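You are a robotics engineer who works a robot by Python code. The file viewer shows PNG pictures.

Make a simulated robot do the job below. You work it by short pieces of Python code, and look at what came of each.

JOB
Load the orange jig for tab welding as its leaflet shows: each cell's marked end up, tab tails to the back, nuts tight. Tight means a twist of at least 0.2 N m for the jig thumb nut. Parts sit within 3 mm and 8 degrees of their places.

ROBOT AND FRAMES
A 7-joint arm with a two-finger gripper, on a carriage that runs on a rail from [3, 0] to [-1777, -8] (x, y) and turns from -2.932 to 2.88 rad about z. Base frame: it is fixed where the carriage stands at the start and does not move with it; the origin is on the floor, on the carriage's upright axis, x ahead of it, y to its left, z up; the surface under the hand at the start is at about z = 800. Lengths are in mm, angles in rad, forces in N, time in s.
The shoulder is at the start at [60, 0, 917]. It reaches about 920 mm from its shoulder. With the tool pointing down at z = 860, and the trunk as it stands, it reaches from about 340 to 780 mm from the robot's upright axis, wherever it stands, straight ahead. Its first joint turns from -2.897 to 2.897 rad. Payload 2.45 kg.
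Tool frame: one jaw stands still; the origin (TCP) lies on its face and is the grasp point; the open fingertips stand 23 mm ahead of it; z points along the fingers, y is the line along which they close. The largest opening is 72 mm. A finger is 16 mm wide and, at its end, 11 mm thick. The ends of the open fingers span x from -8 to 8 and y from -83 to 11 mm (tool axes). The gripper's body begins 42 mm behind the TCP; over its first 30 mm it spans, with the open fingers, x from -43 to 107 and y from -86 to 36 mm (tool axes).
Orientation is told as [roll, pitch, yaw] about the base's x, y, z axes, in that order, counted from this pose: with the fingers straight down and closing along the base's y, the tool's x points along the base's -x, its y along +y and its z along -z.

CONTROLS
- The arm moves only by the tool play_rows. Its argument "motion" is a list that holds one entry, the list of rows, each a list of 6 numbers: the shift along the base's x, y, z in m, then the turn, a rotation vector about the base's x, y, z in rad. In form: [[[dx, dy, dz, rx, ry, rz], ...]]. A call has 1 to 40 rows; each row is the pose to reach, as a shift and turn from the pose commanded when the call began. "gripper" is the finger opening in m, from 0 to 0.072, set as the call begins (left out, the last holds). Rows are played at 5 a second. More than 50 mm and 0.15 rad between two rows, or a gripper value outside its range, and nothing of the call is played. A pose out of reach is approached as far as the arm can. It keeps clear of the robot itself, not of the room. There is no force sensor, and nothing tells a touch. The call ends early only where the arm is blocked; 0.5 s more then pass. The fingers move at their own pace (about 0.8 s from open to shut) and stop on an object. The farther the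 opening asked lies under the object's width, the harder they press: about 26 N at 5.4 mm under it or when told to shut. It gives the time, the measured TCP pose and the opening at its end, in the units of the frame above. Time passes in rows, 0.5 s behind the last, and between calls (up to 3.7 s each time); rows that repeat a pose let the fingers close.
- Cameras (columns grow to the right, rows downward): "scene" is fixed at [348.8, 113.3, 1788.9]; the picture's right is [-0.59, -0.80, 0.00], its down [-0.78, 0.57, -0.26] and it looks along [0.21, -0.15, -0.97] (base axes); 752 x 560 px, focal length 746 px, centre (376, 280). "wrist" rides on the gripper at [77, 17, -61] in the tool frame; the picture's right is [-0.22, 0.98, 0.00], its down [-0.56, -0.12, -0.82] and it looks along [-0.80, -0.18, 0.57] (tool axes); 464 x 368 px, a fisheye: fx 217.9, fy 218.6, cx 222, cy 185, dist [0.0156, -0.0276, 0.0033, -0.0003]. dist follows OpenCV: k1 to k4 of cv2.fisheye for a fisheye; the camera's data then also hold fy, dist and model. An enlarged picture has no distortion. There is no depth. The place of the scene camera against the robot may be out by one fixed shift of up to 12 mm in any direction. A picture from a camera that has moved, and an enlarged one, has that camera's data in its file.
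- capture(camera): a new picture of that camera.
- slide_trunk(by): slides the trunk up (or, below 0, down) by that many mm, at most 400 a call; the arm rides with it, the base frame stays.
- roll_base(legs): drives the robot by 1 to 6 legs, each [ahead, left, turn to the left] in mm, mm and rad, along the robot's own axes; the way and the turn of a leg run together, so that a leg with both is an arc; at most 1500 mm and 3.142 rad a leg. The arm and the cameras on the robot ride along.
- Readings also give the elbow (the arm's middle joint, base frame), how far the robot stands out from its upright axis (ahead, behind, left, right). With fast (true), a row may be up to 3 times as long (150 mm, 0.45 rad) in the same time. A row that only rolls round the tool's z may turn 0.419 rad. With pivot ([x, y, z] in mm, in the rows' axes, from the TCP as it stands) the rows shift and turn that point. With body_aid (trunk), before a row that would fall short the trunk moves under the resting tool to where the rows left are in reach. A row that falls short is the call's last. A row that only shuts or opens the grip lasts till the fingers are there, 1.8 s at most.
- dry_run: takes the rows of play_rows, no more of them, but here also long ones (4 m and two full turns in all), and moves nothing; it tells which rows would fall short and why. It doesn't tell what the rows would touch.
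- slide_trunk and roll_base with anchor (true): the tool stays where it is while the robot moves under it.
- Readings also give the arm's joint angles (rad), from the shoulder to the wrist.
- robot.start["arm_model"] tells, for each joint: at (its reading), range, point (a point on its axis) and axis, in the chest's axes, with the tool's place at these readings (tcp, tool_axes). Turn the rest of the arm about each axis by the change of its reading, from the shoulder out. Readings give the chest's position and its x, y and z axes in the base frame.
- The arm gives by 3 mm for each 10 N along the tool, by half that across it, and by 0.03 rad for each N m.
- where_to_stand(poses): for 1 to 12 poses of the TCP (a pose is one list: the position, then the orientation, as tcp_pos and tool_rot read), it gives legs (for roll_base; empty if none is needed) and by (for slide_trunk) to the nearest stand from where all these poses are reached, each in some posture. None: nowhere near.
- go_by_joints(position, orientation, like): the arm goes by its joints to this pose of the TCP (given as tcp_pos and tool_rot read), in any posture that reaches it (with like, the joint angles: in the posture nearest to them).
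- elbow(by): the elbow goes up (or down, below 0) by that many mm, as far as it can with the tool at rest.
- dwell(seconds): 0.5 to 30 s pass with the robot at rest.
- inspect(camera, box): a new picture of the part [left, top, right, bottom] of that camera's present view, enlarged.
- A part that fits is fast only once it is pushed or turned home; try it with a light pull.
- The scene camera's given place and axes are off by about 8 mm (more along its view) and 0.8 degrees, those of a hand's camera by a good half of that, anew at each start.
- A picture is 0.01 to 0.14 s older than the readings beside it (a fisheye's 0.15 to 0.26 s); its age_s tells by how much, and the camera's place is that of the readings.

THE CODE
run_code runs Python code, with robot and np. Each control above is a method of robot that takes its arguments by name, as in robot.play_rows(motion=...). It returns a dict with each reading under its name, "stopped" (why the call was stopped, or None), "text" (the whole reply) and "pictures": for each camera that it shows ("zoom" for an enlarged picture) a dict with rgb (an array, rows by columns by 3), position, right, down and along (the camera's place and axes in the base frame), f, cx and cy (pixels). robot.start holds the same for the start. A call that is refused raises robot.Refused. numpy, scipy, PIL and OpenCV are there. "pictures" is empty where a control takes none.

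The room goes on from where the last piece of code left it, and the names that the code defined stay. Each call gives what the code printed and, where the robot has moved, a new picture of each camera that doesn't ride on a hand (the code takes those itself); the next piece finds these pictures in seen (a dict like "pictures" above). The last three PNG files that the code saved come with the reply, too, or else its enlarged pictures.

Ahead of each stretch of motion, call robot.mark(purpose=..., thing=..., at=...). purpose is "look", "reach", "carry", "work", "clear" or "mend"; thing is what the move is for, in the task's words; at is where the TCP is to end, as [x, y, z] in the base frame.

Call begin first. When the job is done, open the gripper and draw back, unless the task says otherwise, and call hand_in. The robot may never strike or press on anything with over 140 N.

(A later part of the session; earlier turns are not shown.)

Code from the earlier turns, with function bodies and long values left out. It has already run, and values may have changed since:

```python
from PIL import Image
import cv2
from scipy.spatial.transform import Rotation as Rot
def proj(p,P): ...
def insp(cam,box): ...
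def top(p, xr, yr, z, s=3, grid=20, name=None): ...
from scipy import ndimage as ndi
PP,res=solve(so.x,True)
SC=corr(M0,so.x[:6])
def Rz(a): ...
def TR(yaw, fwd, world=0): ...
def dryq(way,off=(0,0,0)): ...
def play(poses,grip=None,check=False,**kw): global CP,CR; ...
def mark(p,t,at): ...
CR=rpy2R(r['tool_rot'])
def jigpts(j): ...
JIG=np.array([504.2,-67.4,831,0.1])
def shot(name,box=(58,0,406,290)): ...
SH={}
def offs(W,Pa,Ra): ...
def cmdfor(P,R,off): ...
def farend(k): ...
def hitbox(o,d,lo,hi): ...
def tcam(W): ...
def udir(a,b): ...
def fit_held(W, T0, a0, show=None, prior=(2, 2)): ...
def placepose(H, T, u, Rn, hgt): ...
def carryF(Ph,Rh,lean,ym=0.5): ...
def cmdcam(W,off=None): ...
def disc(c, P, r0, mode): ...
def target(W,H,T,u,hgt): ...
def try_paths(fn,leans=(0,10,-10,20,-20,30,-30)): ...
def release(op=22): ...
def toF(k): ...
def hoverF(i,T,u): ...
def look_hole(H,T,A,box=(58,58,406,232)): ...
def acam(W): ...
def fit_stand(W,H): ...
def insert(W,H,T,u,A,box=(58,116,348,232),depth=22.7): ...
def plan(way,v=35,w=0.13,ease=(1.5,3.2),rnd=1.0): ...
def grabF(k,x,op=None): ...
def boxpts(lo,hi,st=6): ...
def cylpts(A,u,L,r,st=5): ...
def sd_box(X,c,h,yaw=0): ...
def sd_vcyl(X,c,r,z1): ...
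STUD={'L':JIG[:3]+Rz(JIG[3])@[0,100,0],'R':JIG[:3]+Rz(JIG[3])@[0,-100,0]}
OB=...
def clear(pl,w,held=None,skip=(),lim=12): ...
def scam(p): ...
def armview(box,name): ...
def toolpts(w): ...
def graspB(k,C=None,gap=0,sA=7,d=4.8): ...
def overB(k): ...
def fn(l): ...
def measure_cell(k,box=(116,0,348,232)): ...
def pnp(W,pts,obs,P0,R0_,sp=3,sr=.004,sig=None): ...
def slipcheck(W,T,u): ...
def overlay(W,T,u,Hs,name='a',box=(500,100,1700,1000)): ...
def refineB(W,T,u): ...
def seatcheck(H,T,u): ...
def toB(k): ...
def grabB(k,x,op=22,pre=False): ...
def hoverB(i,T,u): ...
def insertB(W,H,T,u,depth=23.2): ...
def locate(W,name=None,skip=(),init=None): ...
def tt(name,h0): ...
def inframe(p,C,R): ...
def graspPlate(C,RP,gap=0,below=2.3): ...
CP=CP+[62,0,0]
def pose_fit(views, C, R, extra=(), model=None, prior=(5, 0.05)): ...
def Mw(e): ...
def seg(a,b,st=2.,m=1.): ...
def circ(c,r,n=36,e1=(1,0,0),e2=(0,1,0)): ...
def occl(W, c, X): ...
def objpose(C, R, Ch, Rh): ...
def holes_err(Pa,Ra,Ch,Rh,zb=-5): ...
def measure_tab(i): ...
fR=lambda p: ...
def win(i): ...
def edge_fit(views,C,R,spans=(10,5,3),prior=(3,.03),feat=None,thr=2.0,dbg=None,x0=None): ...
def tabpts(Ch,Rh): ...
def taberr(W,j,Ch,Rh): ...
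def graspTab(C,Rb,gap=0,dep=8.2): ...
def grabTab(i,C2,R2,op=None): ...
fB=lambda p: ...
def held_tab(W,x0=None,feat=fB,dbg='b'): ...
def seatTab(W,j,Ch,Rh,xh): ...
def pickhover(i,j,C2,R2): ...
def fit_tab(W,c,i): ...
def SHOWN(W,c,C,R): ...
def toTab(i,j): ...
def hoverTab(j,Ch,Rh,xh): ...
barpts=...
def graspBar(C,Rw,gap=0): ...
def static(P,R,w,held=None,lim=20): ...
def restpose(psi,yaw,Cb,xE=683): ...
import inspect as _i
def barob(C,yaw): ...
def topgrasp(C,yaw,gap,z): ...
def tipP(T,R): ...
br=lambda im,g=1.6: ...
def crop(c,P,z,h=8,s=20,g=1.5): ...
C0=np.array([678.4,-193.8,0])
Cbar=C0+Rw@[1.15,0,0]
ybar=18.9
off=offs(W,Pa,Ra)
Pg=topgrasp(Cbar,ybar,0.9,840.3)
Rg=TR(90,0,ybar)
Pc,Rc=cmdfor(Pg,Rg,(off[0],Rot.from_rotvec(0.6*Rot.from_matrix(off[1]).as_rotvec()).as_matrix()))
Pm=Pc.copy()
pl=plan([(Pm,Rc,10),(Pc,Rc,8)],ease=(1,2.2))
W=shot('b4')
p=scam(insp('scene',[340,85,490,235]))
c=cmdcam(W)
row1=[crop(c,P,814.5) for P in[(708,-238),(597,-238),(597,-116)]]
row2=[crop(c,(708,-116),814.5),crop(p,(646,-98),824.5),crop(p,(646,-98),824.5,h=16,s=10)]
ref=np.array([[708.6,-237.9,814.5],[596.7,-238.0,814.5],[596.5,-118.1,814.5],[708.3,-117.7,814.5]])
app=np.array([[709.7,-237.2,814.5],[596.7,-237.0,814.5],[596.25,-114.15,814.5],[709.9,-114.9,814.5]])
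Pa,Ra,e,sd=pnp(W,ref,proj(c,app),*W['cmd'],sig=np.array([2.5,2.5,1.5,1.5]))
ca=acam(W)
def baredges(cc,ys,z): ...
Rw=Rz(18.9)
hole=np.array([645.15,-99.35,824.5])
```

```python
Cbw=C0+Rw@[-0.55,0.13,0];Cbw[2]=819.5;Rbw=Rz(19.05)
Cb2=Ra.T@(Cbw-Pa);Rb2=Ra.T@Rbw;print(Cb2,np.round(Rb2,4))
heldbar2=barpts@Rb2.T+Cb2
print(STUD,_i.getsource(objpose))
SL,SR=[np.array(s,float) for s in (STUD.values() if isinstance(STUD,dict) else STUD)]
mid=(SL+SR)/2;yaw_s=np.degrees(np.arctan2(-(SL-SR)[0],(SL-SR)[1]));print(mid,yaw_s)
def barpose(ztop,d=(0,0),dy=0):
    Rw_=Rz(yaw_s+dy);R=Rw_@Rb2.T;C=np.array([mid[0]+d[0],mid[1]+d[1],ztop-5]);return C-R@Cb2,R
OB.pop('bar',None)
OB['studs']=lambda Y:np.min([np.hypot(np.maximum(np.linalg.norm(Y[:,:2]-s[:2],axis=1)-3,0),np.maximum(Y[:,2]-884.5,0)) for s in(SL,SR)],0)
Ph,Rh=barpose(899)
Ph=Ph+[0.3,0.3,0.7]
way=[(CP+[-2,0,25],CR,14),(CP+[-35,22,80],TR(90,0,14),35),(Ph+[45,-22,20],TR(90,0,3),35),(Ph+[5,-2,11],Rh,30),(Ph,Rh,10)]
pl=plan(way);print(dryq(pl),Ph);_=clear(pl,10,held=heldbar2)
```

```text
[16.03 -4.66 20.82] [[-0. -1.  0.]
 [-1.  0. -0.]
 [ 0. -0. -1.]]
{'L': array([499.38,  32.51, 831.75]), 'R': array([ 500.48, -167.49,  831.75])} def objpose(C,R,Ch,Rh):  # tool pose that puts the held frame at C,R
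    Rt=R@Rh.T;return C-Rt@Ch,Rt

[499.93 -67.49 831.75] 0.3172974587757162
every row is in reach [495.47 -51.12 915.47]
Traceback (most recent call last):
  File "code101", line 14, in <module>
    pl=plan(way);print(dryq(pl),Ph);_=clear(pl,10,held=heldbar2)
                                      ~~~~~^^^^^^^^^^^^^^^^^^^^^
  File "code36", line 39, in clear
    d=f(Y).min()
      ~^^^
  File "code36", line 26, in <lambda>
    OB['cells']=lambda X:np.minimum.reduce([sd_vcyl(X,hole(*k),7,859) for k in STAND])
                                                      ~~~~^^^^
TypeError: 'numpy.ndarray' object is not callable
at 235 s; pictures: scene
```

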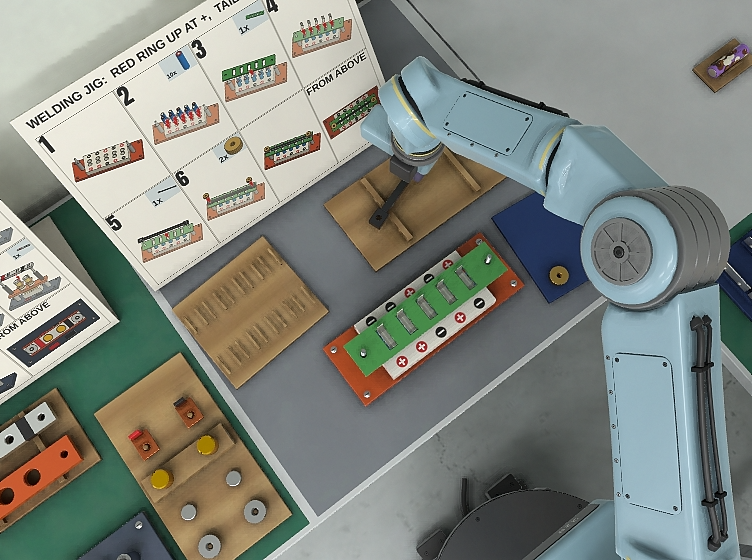

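```python
import types
for n,f in list(globals().items()):
    if isinstance(f,types.FunctionType) and f.__code__.co_filename.startswith('code'):
        names=set(f.__code__.co_names)
        for k in f.__code__.co_consts:
            if hasattr(k,'co_names'): names|=set(k.co_names)
        bad=names&{'hole','mid','back','crop','br','ref','app','off','Rw','C0','ci','si','E0','T0','P1','P2','Cw','Rg','Ph','SL','SR'}
        if bad: print(n,bad)
OB['cells']=lambda Y:np.linalg.norm(np.maximum(np.abs(Y-[499.9,-67.5,830])-[22,75,29],0),axis=1)
_=clear(pl,10,held=heldbar2)
for P,R in pl: print(np.round(P,1))
```

```text
crop {'br'}
hoverF {'hole'}
hoverB {'hole'}
barpose {'mid'}
clearance {('held', 'table'): (11.8, 0), ('held', 'posts'): (5.2, 12), ('held', 'wood'): (7.1, 0), ('held', 'tails'): (9.2, 12), ('held', 'rails'): (2.2, 0), ('held', 'studs'): (5.2, 12)} rows 13
[ 669.  -179.6  846. ]
[ 666.6 -178.7  860. ]
[ 657.8 -173.2  880.9]
[ 641.7 -161.9  905.2]
[ 620.2 -144.5  921.2]
[ 595.2 -122.4  927.3]
[569.3 -99.1 931.1]
[543.4 -78.2 932.7]
[518.5 -62.3 929.9]
[501.5 -53.8 923. ]
[496.5 -51.5 917.8]
[495.6 -51.2 915.8]
[495.5 -51.1 915.5]
at 235 s; pictures: none, as the robot has not moved
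```

```python
mark('carry','clamp bar',barpose(875.2)[0])
play(pl)
W=shot('b5');Pa,Ra=locate(W)
Image.fromarray(W['rgb']).resize((1160,920)).save('a.png')
u=proj(scam(robot.start['pictures']['scene']),np.array([[*SL[:2],899],[*SR[:2],899]]));print(u)
pL=scam(insp('scene',[u[0,0]-62,u[0,1]-47,u[0,0]+63,u[0,1]+46]));pR=scam(insp('scene',[u[1,0]-62,u[1,1]-47,u[1,0]+63,u[1,1]+46]))
Image.fromarray(np.hstack([pL['rgb'],pR['rgb']])).save('b.png')
```

```text
t 237.7 stop None tcp [494.  -51.1 915.5] dP [-1.47  0.02  0.03] dR(mrad) [-0.08 -3.28 -2.91] grip 8.8 
  q [ 0.7   0.65  0.78  2.06 -0.94  0.83 -1.24] elb [279.6, -149.7, 1321.7] chest [-2.8, 0.2, 1017.8]
cam-derived dP [-0.8  -1.33 -0.13] dR [ 0.08 -1.42 -2.6 ]
locate {'mf0': 0.2, 'mf1': 0.3, 'mf2': 0.1, 'mf3': 0.1, 'sc2': 0.5} 
  off [ 0.07 -0.94  2.04] [-0.49 -0.98 -1.72] sd [0.34 0.22 0.36] [3.32 3.94 1.22]
[[362.74 348.71]
 [491.32 252.8 ]]
at 238 s; pictures: scene, a.png, b.png
```

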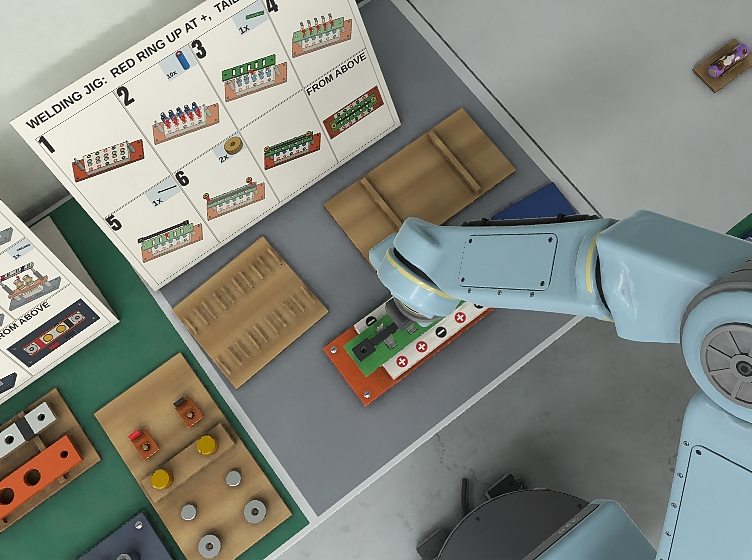

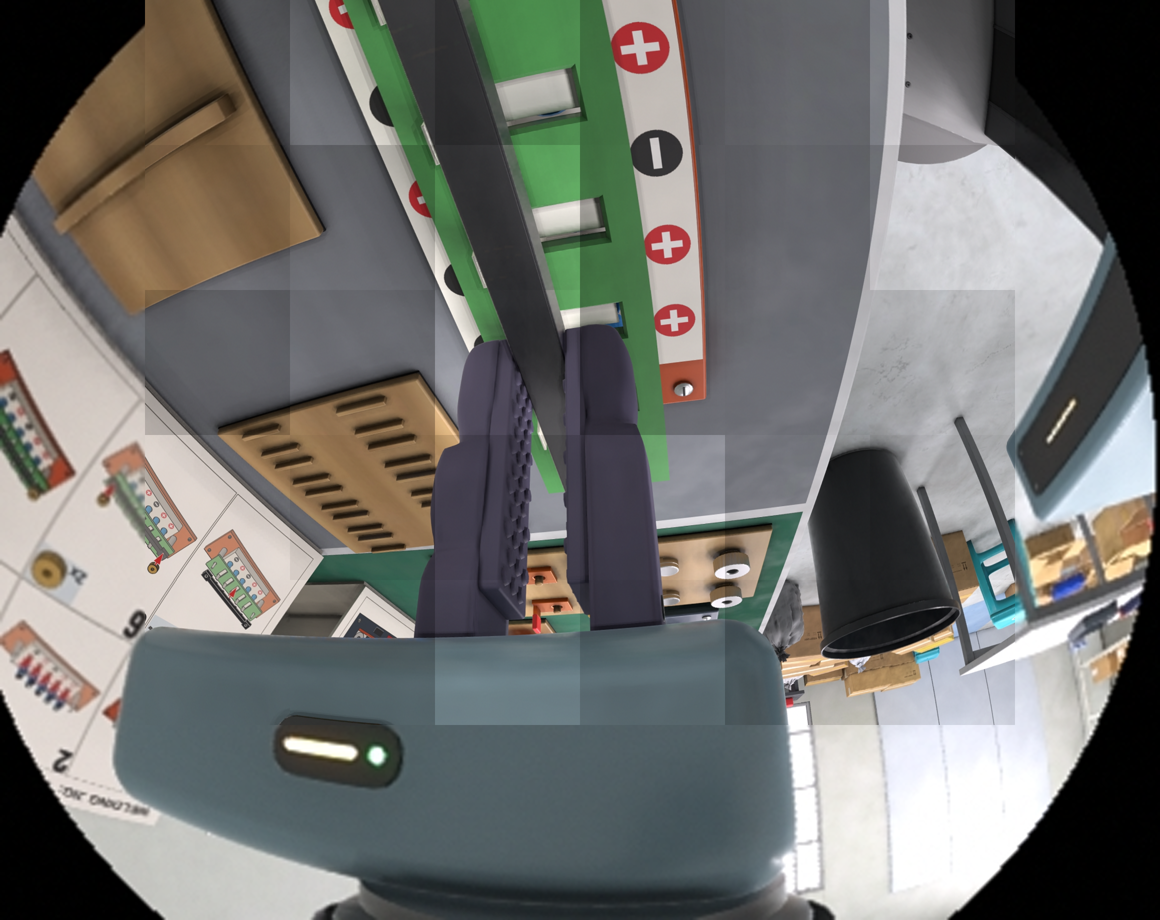

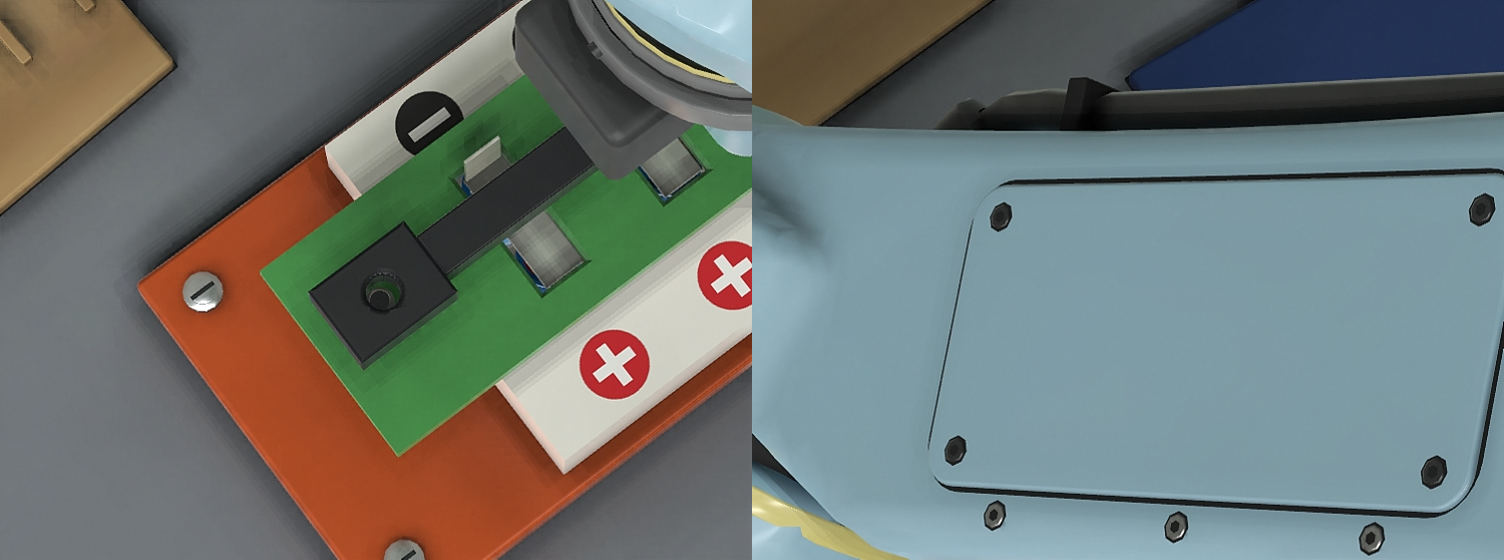

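```python
def barstate(W,pL):
    Pa,Ra=W['act'];C=Pa+Ra@Cb2;Rb=Ra@Rb2
    print('bar centre-mid',C-mid,'rot mrad',1000*Rot.from_matrix(Rb@Rz(yaw_s).T).as_rotvec())
    hL=C+Rb@[0,100,5];hR=C+Rb@[0,-100,5];print('holeL',hL-SL*[1,1,0],'holeR',hR-SR*[1,1,0])
    ci=inframe(acam(W),C,Rb);out=[]
    for y in(-45,-35,-25,-15,-5,5):
        xs=np.arange(-9,9,.05);X=np.stack([xs,np.full_like(xs,y),np.full_like(xs,5)],1)
        g=np.mean([cv2.remap(ci['rgb'],*[proj(ci,X+[0,d,0])[None,:,k].astype(np.float32) for k in(0,1)],cv2.INTER_LINEAR)[0].astype(float) for d in(-1,0,1)],0)
        d=ndi.gaussian_filter1d(np.log(g[:,1]+5),2,order=1);m=(xs>-5.9)&(xs<-4)
        out.append((y,xs[m][d[m].argmin()],xs[d.argmax()]))
    print(np.array(out).T)
    a=br(top(inframe(pL,mid*[1,1,0],Rz(yaw_s)),(-14,14),(84,116),hL[2],s=20,grid=2),2.2)
    b=br(top(inframe(pL,mid*[1,1,0],Rz(yaw_s)),(-14,14),(84,116),884.5,s=20,grid=2),2.2)
    Image.fromarray(np.hstack([a,b])).save('a.png')
    Image.fromarray(br(top(ci,(-15,15),(-60,30),5,s=12,grid=5))).save('b.png')
barstate(W,pL)
```

```text
bar centre-mid [ 0.36 -0.66 65.  ] rot mrad [-0.49 -0.98 -1.72]
holeL [  0.53  -0.66 901.7 ] holeR [  0.18  -0.66 901.8 ]
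[[-45.   -35.   -25.   -15.    -5.     5.  ]
 [ -4.95  -4.95  -5.    -4.95  -4.95  -4.95]
 [  4.85   4.9    4.8    4.85   4.8    5.35]]
at 238 s; pictures: a.png, b.png
```

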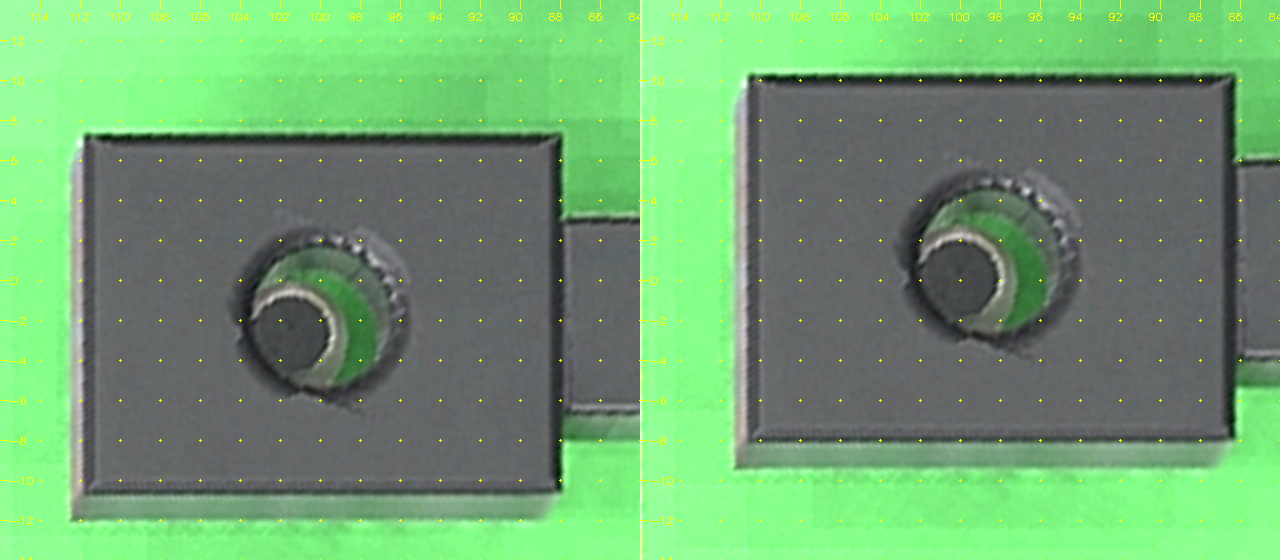

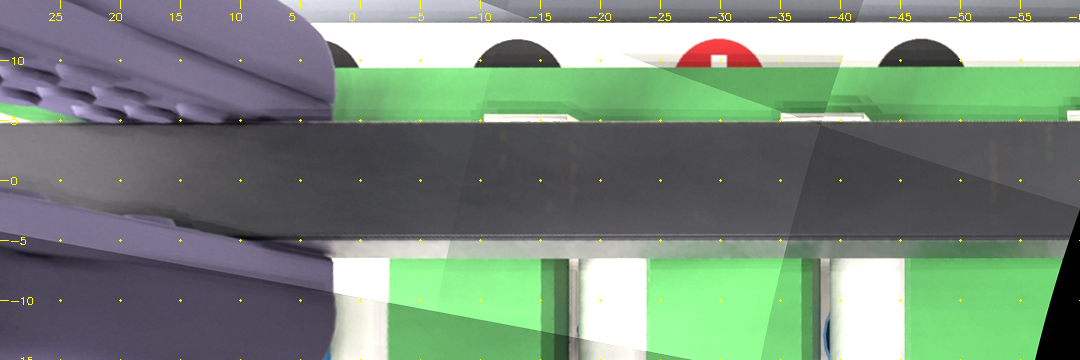

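```python
ca=acam(W);M0=mid*[1,1,0]
cj=inframe(ca,M0,Rz(yaw_s));sj=inframe(pL,M0,Rz(yaw_s))
ims=[top(cj,(-50,50),(-50,125),865.2,s=6,grid=5),top(cj,(-50,50),(-50,125),831.75,s=6,grid=5)]
Image.fromarray(np.vstack(ims)).save('a.png')
Image.fromarray(np.vstack([top(sj,(-50,50),(20,135),865.2,s=6,grid=5),top(sj,(-50,50),(20,135),831.75,s=6,grid=5)])).save('b.png')
print({k:np.round(Rz(yaw_s).T@(v-M0),2) for k,v in jigpts(JIG).items()})
for n in['P2','P3','P4','th','ts']:
    Wx=SH[n]
    if 'act' in Wx: print(n,Wx['cmd'][0],Wx['act'][0]-Wx['cmd'][0],Wx['tool'][0]-Wx['cmd'][0],list(Wx['ob']))
```

```text
{'mb0': array([ 33.  ,  64.  , 831.75]), 'mf0': array([-33.  ,  64.  , 831.75]), 'mb1': array([ 33.  ,  32.  , 831.75]), 'mf1': array([-33.  ,  32.  , 831.75]), 'mb2': array([ 33.  ,  -0.  , 831.75]), 'mf2': array([-33.  ,   0.  , 831.75]), 'mb3': array([ 33.  , -32.  , 831.75]), 'mf3': array([-33.  , -32.  , 831.75]), 'mb4': array([ 33.  , -64.  , 831.75]), 'mf4': array([-33.  , -64.  , 831.75])}
P2 [524.76 -68.28 908.29] [-0.67 -0.06  0.13] [ 0.28  0.23 -0.46] ['mb1', 'mb2', 'mb3', 'sc1']
P3 [524.65 -68.44 897.07] [0.09 0.26 0.47] [ 1.11 -1.22 -0.44] ['mb1', 'mb2']
P4 [524.25 -68.44 878.77] [-0.82  0.15  0.61] [ 0.12 -0.67  0.16] ['mb1', 'mb2']
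th [ 514.81 -135.31  901.81] [-1.09 -0.96 -0.09] [-0.02 -2.08 -1.73] ['mb2', 'mb3', 'mb4', 'sc1']
ts [ 515.23 -134.49  893.03] [-0.62 -0.15  0.36] [-0.12 -0.26  0.33] ['mb2', 'mb3', 'mb4', 'sc1']
at 238 s; pictures: a.png, b.png
```

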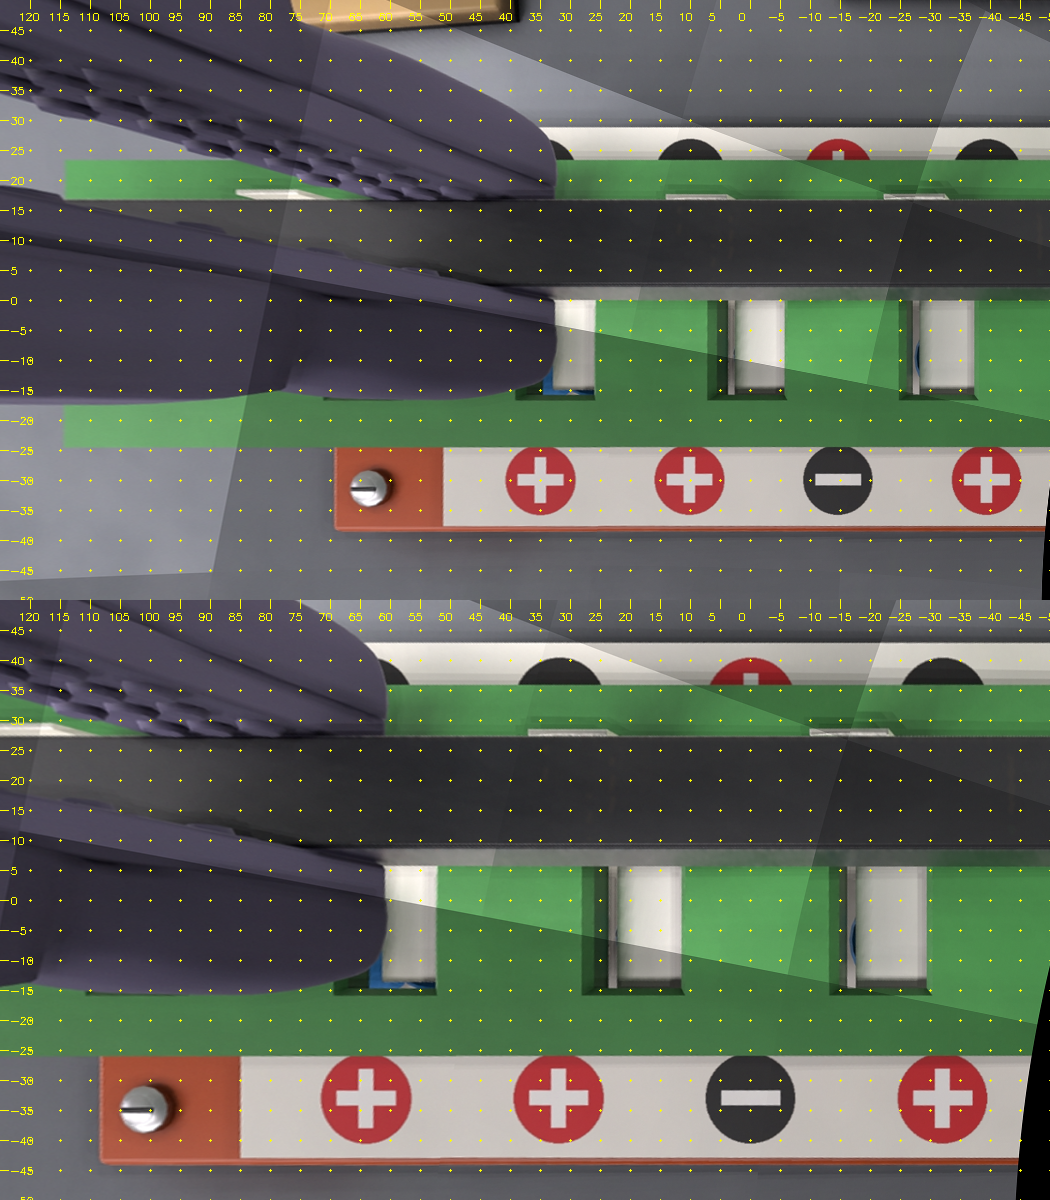

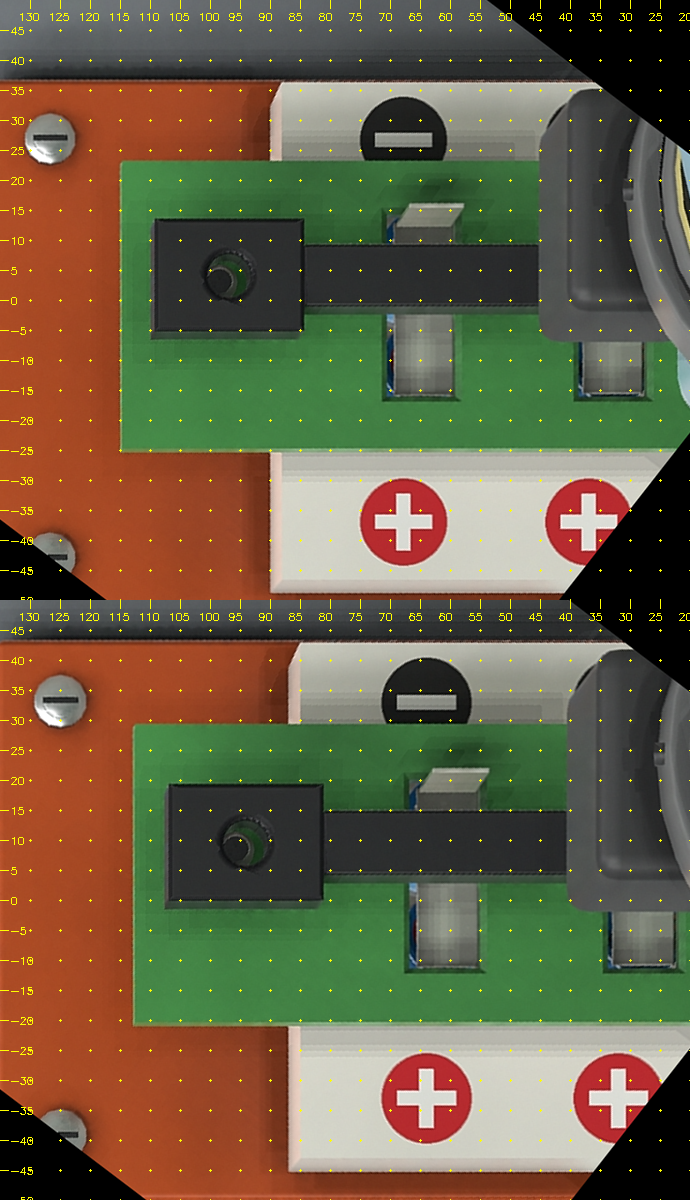

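```python
r=robot.capture(camera='wrist');print(r['text'][:600]);print({k:v for k,v in r['pictures']['wrist'].items() if k!='rgb'})
W=shot('b6');Pa,Ra=locate(W)
pL=scam(insp('scene',[u[0,0]-62,u[0,1]-47,u[0,0]+63,u[0,1]+46]))
barstate(W,pL)
```

```text
taken
{'position': array([ 477.6, -129.3,  976.5]), 'right': array([-0.98,  0.22, -0.01]), 'down': array([0.12, 0.56, 0.82]), 'along': array([ 0.18,  0.8 , -0.58]), 'f': 217.9, 'cx': 222.0, 'cy': 185.0, 'fy': 218.6, 'dist': array([ 0.02, -0.03,  0.  , -0.  ]), 'model': 'fisheye', 'age_s': 0.232}
cam-derived dP [-0.8  -1.33 -0.13] dR [ 0.08 -1.42 -2.6 ]
locate {'mf0': 0.2, 'mf1': 0.3, 'mf2': 0.1, 'mf3': 0.0, 'sc2': 0.5} 
  off [ 0.07 -0.94  2.02] [-0.46 -0.98 -1.73] sd [0.34 0.22 0.36] [3.32 3.94 1.22]
bar centre-mid [ 0.36 -0.66 64.98] rot mrad [-0.46 -0.98 -1.73]
holeL [  0.53  -0.66 901.69] holeR [  0.18  -0.66 901.78]
[[-45.   -35.   -25.   -15.    -5.     5.  ]
 [ -4.95  -4.95  -4.95  -4.95  -4.95  -4.95]
 [  4.85   4.9    4.8    4.85   4.8    5.35]]
at 238 s; pictures: a.png, b.png
```

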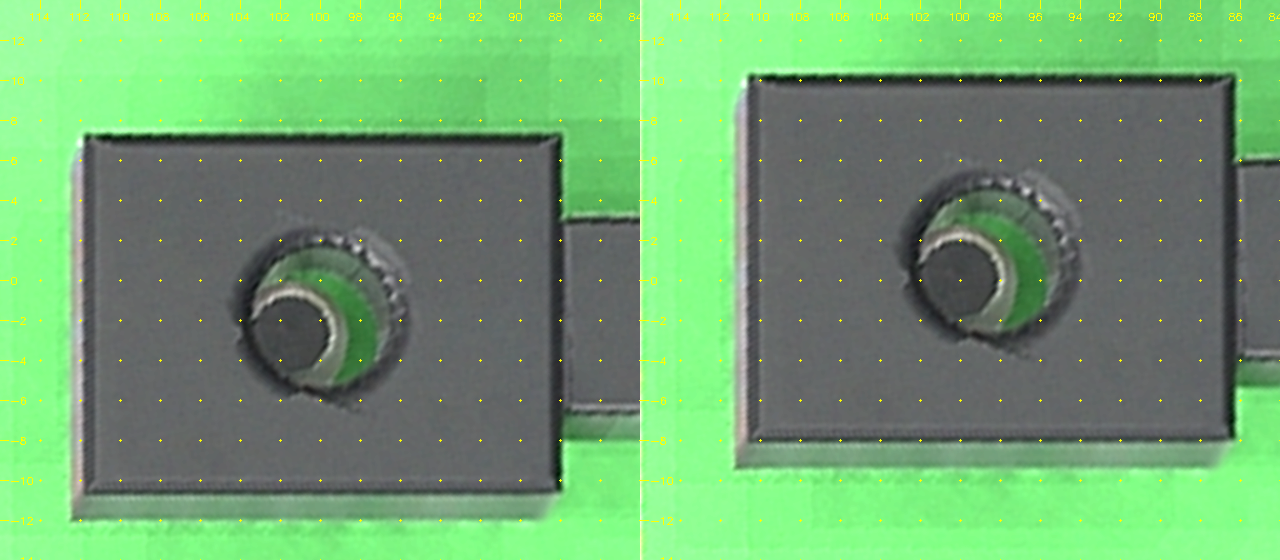

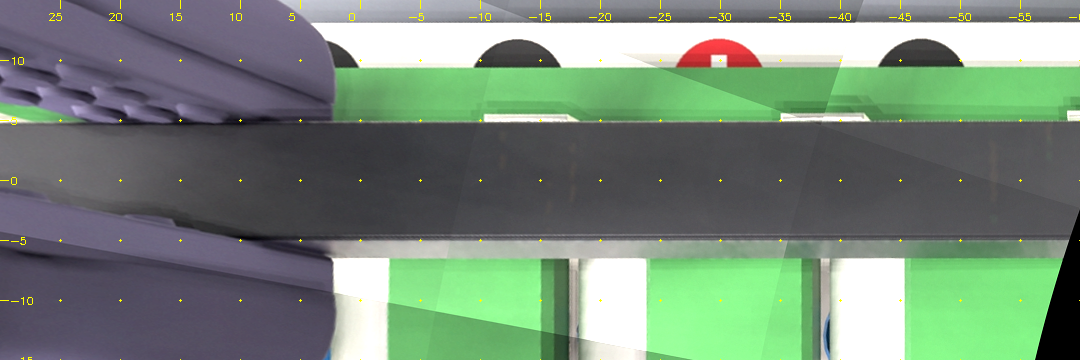

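```python
Pn=CP+[1.7,0.2,0];Rn=Rot.from_rotvec([0,0.001,0.002]).as_matrix()@CR
Pn1=Pn+[0,0,-6.0]
play([(Pn+[0,0,-2],Rn),(Pn+[0,0,-5.2],Rn),(Pn1,Rn),(Pn1,Rn)])
W=shot('b7');Pa,Ra=locate(W)
pL=scam(insp('scene',[u[0,0]-62,u[0,1]-47,u[0,0]+63,u[0,1]+46]))
barstate(W,pL)
```

```text
t 238.6 stop None tcp [495.9 -51.3 909.4] dP [-1.27 -0.38 -0.07] dR(mrad) [ 0.92 -3.27 -3.92] grip 8.8 
  q [ 0.69  0.67  0.77  2.06 -0.95  0.82 -1.22] elb [285.0, -151.1, 1317.3] chest [-2.7, 0.3, 1017.8]
cam-derived dP [ 0.99 -0.52  0.6 ] dR [ 0.01 -4.88 -3.77]
locate {'mf0': 0.3, 'mf1': 0.3, 'mf2': 0.1, 'mf3': 0.0, 'sc2': 0.6} 
  off [-1.07 -1.03  0.97] [-0.66 -1.72 -3.5 ] sd [0.32 0.2  0.34] [3.27 3.94 1.2 ]
bar centre-mid [ 0.92 -0.55 57.93] rot mrad [-0.66 -0.72 -1.5 ]
holeL [  1.07  -0.54 894.61] holeR [  0.77  -0.54 894.75]
[[-45.   -35.   -25.   -15.    -5.     5.  ]
 [ -4.95  -4.95  -5.    -5.    -4.95  -4.95]
 [  4.85   4.85   4.8    4.85   4.8   -5.35]]
at 239 s; pictures: scene, a.png, b.png
```

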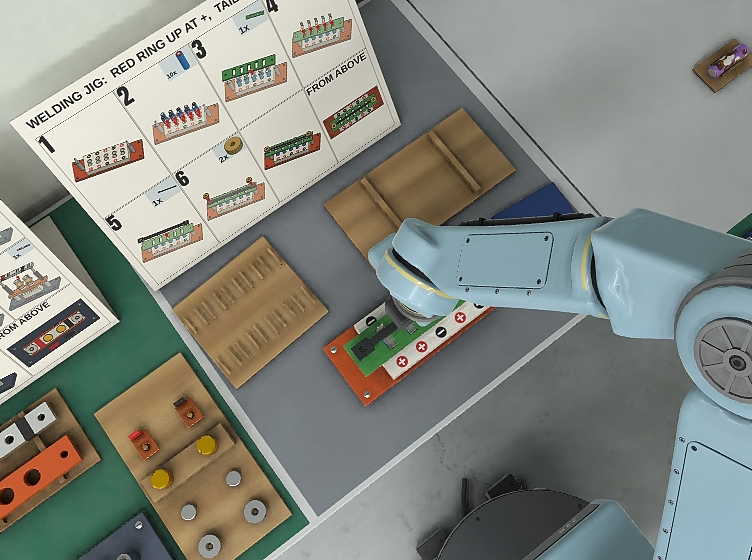

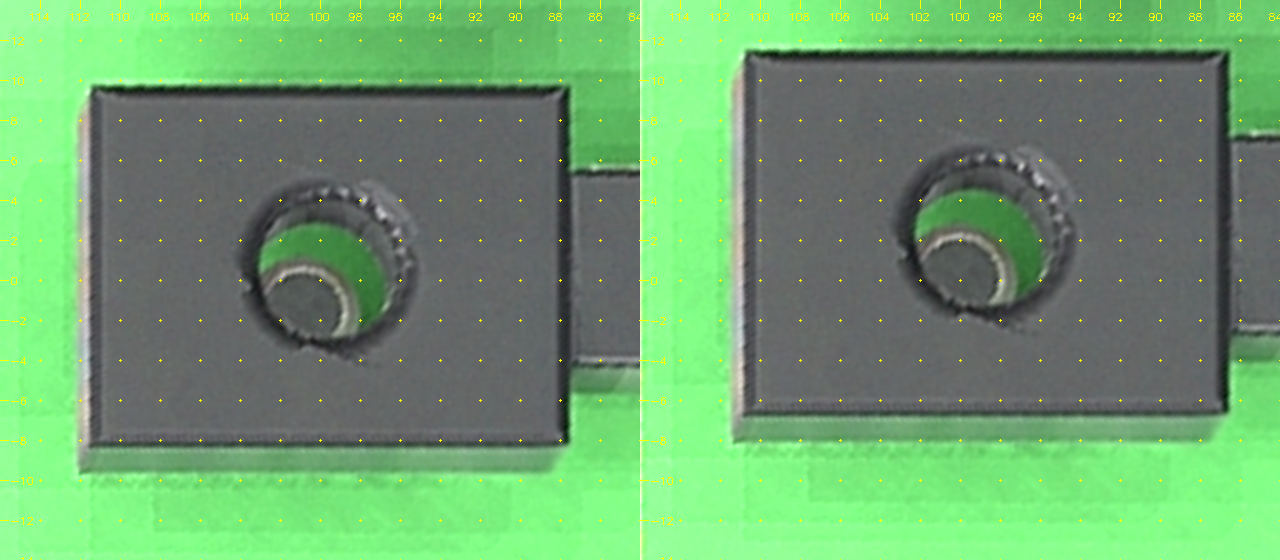

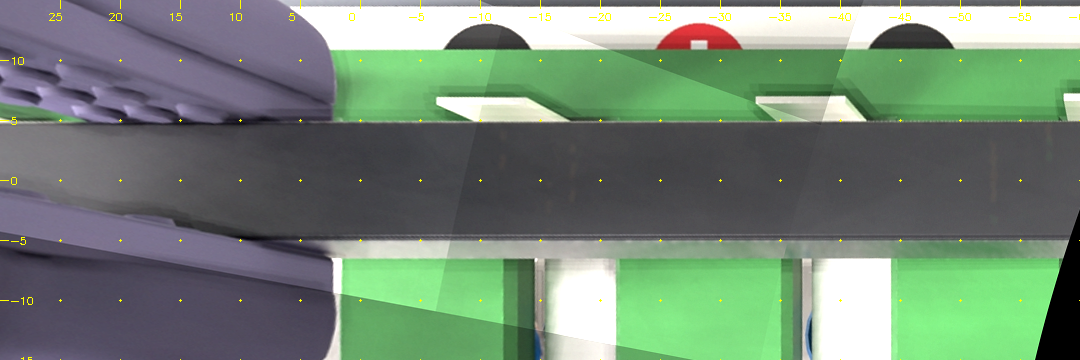

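```python
Pn=CP+[-0.6,0.5,0];Rn=CR
play([(Pn+[0,0,-d],Rn) for d in(1.2,4,9,14,17.5,19,19.2)])
W=shot('b8');Pa,Ra=locate(W)
pL=scam(insp('scene',[u[0,0]-62,u[0,1]-47,u[0,0]+63,u[0,1]+46]))
barstate(W,pL)
Image.fromarray(W['rgb']).resize((1160,920)).save('c.png')
```

```text
t 240.1 stop None tcp [496.5 -50.8 890.8] dP [-0.07 -0.38  0.53] dR(mrad) [-1.08 -3.28 -2.91] grip 8.8 
  q [ 0.66  0.7   0.73  2.07 -0.98  0.77 -1.17] elb [296.6, -149.7, 1309.8] chest [-2.9, 0.2, 1017.8]
cam-derived dP [-0.19 -0.7  -0.43] dR [ 0.05 -2.97 -2.98]
locate {'mf0': 0.2, 'mf1': 0.2, 'mf2': 0.1, 'mf3': 0.0, 'sc2': 0.7} 
  off [-1.21 -0.76  1.15] [-0.75 -1.22 -2.89] sd [0.24 0.13 0.3 ] [3.06 3.95 1.09]
bar centre-mid [ 0.19  0.22 38.91] rot mrad [-0.75 -0.22 -0.89]
holeL [  0.27   0.22 875.58] holeR [  0.09   0.22 875.73]
[[-45.   -35.   -25.   -15.    -5.     5.  ]
 [ -4.95  -4.95  -5.    -5.    -4.95  -4.95]
 [  5.5    7.3    5.3    5.35   4.8   -5.75]]
at 240 s; pictures: scene, a.png, b.png, c.png
```

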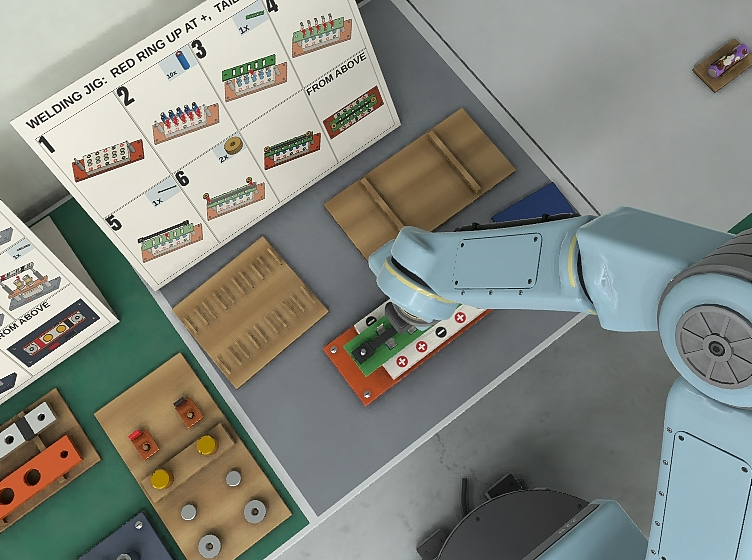

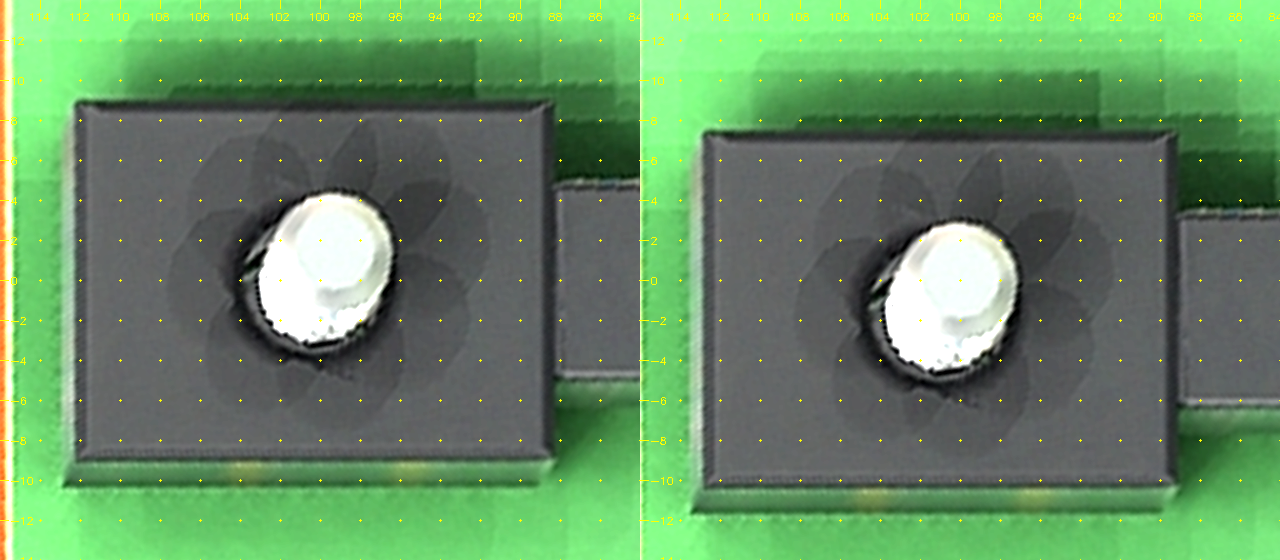

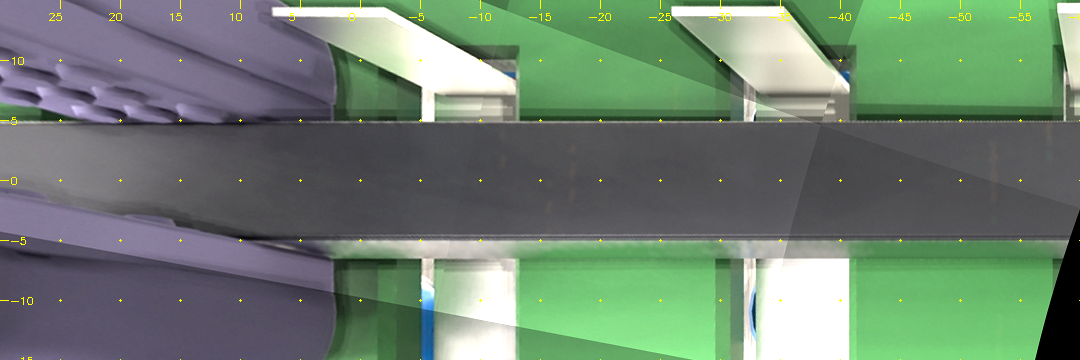

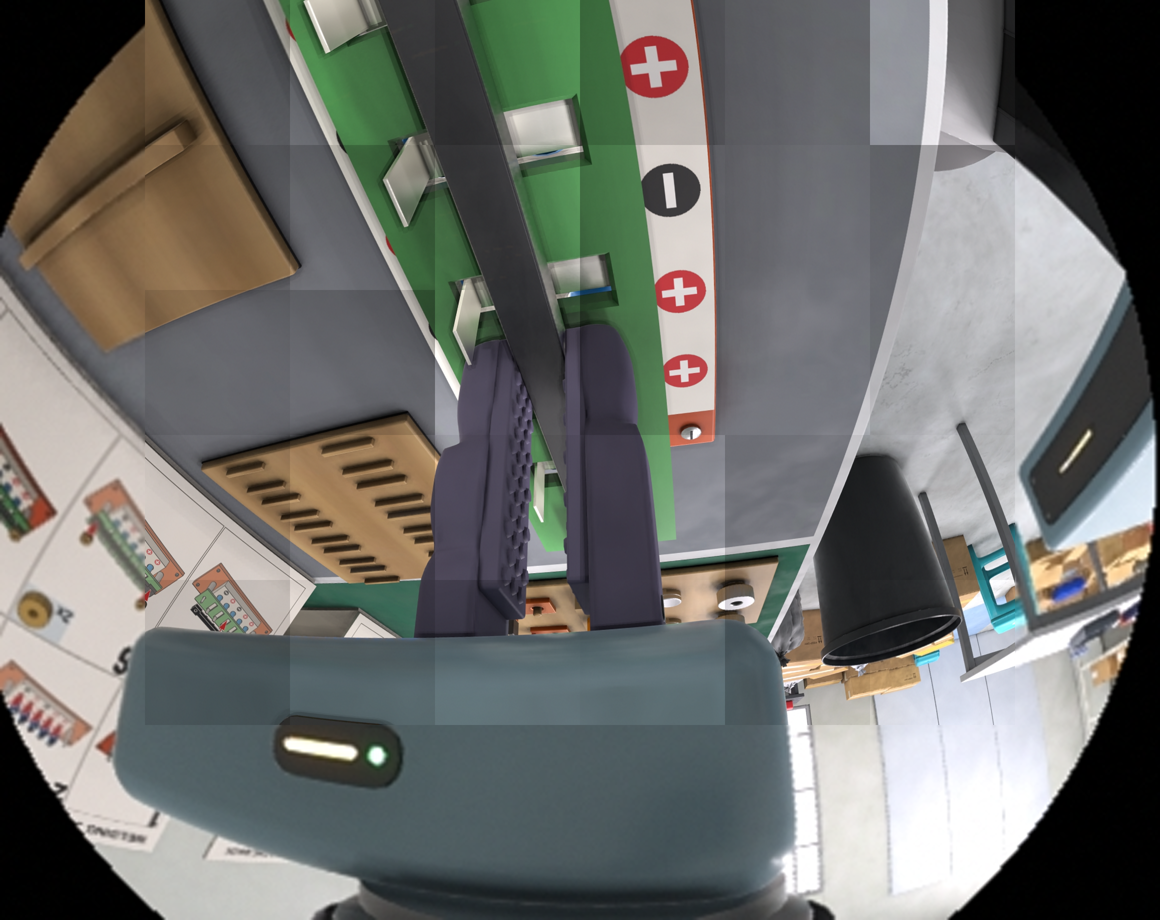

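```python
a=top(SC,(380,470),(-345,-215),819.5,s=8,grid=10)
Image.fromarray(a).save('a.png')
pz=insp('scene',[180,125,300,225]);Image.fromarray(pz['rgb']).save('b.png')
# which stored hand pictures show the nuts
ims=[]
for n,Wx in SH.items():
    if 'cmd' not in Wx: continue
    cc=cmdcam(Wx)
    for k in('nut1','nut2'):
        d=PP[k]-cc['position'];an=np.degrees(np.arccos(d@cc['along']/np.linalg.norm(d)));uv=proj(cc,PP[k])
        if an<62 and 60<uv[0]<2260 and 60<uv[1]<1500: print(n,k,np.round(uv),round(np.linalg.norm(d)),np.round(d))
```

```text
W2 nut1 [2200.  847.] 518 [-308. -407.  -85.]
W2 nut2 [2244.  855.] 589 [-333. -478.  -85.]
G0 nut1 [2255.  930.] 505 [-291. -410.  -46.]
H0 nut1 [1894. 1170.] 187 [  -3.  -91. -164.]
H0 nut2 [2191. 1225.] 232 [ -27. -162. -164.]
H1 nut1 [1905. 1169.] 181 [  -3.  -90. -157.]
H1 nut2 [2205. 1225.] 227 [ -27. -161. -158.]
H2 nut1 [1988. 1153.] 161 [  -3.  -91. -133.]
cF1 nut1 [2185.  893.] 485 [-299. -376.  -66.]
cF1 nut2 [2233.  896.] 556 [-323. -447.  -66.]
gF1 nut1 [2206.  938.] 479 [-293. -376.  -46.]
gF1 nut2 [2252.  936.] 550 [-317. -447.  -46.]
h nut1 [1961.  404.] 256 [-194. -156.  -60.]
h nut2 [2105.  447.] 321 [-219. -227.  -60.]
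s nut1 [1994.  537.] 251 [-194. -157.  -32.]
s nut2 [2130.  559.] 317 [-218. -228.  -32.]
cF2 nut1 [2136.  902.] 462 [-301. -344.  -66.]
cF2 nut2 [2194.  904.] 532 [-326. -415.  -66.]
gF2 nut1 [2162.  949.] 456 [-294. -346.  -46.]
gF2 nut2 [2216.  946.] 527 [-319. -417.  -46.]
cF3 nut1 [2081.  913.] 441 [-304. -312.  -66.]
cF3 nut2 [2149.  914.] 509 [-329. -383.  -66.]
gF3 nut1 [2105.  960.] 434 [-298. -313.  -46.]
gF3 nut2 [2171.  956.] 503 [-322. -384.  -46.]
cF4 nut1 [2021.  923.] 420 [-307. -280.  -66.]
cF4 nut2 [2101.  923.] 487 [-331. -351.  -66.]
gF4 nut1 [2047.  972.] 413 [-299. -281.  -46.]
gF4 nut2 [2125.  966.] 481 [-324. -352.  -47.]
P2 nut1 [ 951. 1038.] 316 [-106. -256. -151.]
P2 nut2 [ 953. 1141.] 383 [-131. -327. -151.]
P3 nut1 [ 940. 1070.] 310 [-105. -257. -139.]
P3 nut2 [ 943. 1167.] 379 [-129. -328. -139.]
P4 nut1 [ 936. 1129.] 302 [-105. -257. -121.]
P4 nut2 [ 940. 1217.] 372 [-129. -328. -121.]
t nut1 [552. 461.] 136 [ -78.  -11. -112.]
t nut2 [681. 930.] 172 [-102.  -82. -112.]
tg nut1 [315. 730.] 159 [-124.  -24.  -97.]
tg nut2 [ 496. 1090.] 201 [-148.  -95.  -98.]
th nut1 [ 895. 1045.] 255 [ -95. -175. -159.]
th nut2 [ 901. 1211.] 317 [-119. -246. -160.]
ts nut1 [ 888. 1075.] 250 [ -95. -176. -151.]
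ts nut2 [ 897. 1238.] 313 [-120. -247. -151.]
b0 nut1 [330. 928.] 206 [-163.  -90.  -88.]
b0 nut2 [ 486. 1116.] 262 [-187. -161.  -88.]
b1 nut1 [ 306. 1010.] 199 [-162.  -91.  -72.]
b1 nut2 [ 476. 1183.] 257 [-186. -162.  -72.]
at 240 s; pictures: a.png, b.png
```

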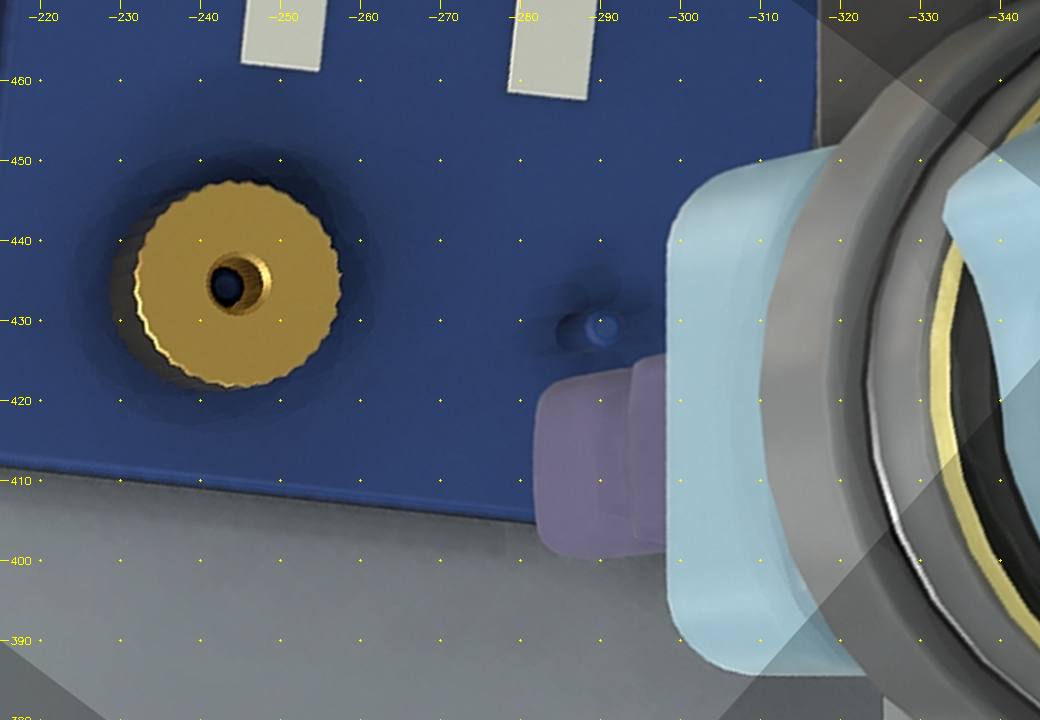

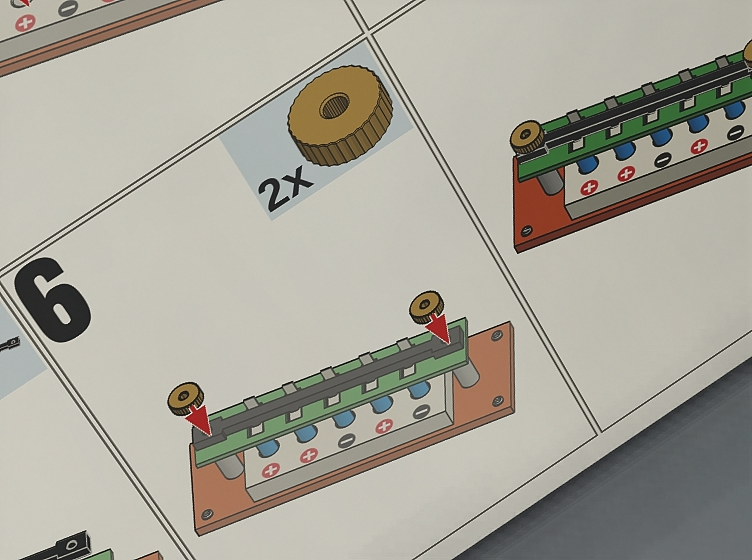

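```python
def look(cc,P,half=22,s=10):
    P=np.array(P,float);d=P-cc['position'];d/=np.linalg.norm(d)
    e1=np.cross(d,[0,0,1.]);e1/=np.linalg.norm(e1);e2=np.cross(d,e1)
    g=np.arange(-half,half,1/s);U,V=np.meshgrid(g,g)
    uv=proj(cc,P+U[...,None]*e1+V[...,None]*e2).astype(np.float32)
    return cv2.remap(cc['rgb'],uv[...,0],uv[...,1],cv2.INTER_CUBIC)
rows=[]
for k in('nut1','nut2'):
    rows.append(np.hstack([br(look(cmdcam(SH[n]),PP[k]-[0,0,6],s=8),1.3) for n in('t','tg','s','b1')]))
Image.fromarray(np.vstack(rows)).save('a.png')
```

```text
at 240 s; pictures: a.png
```

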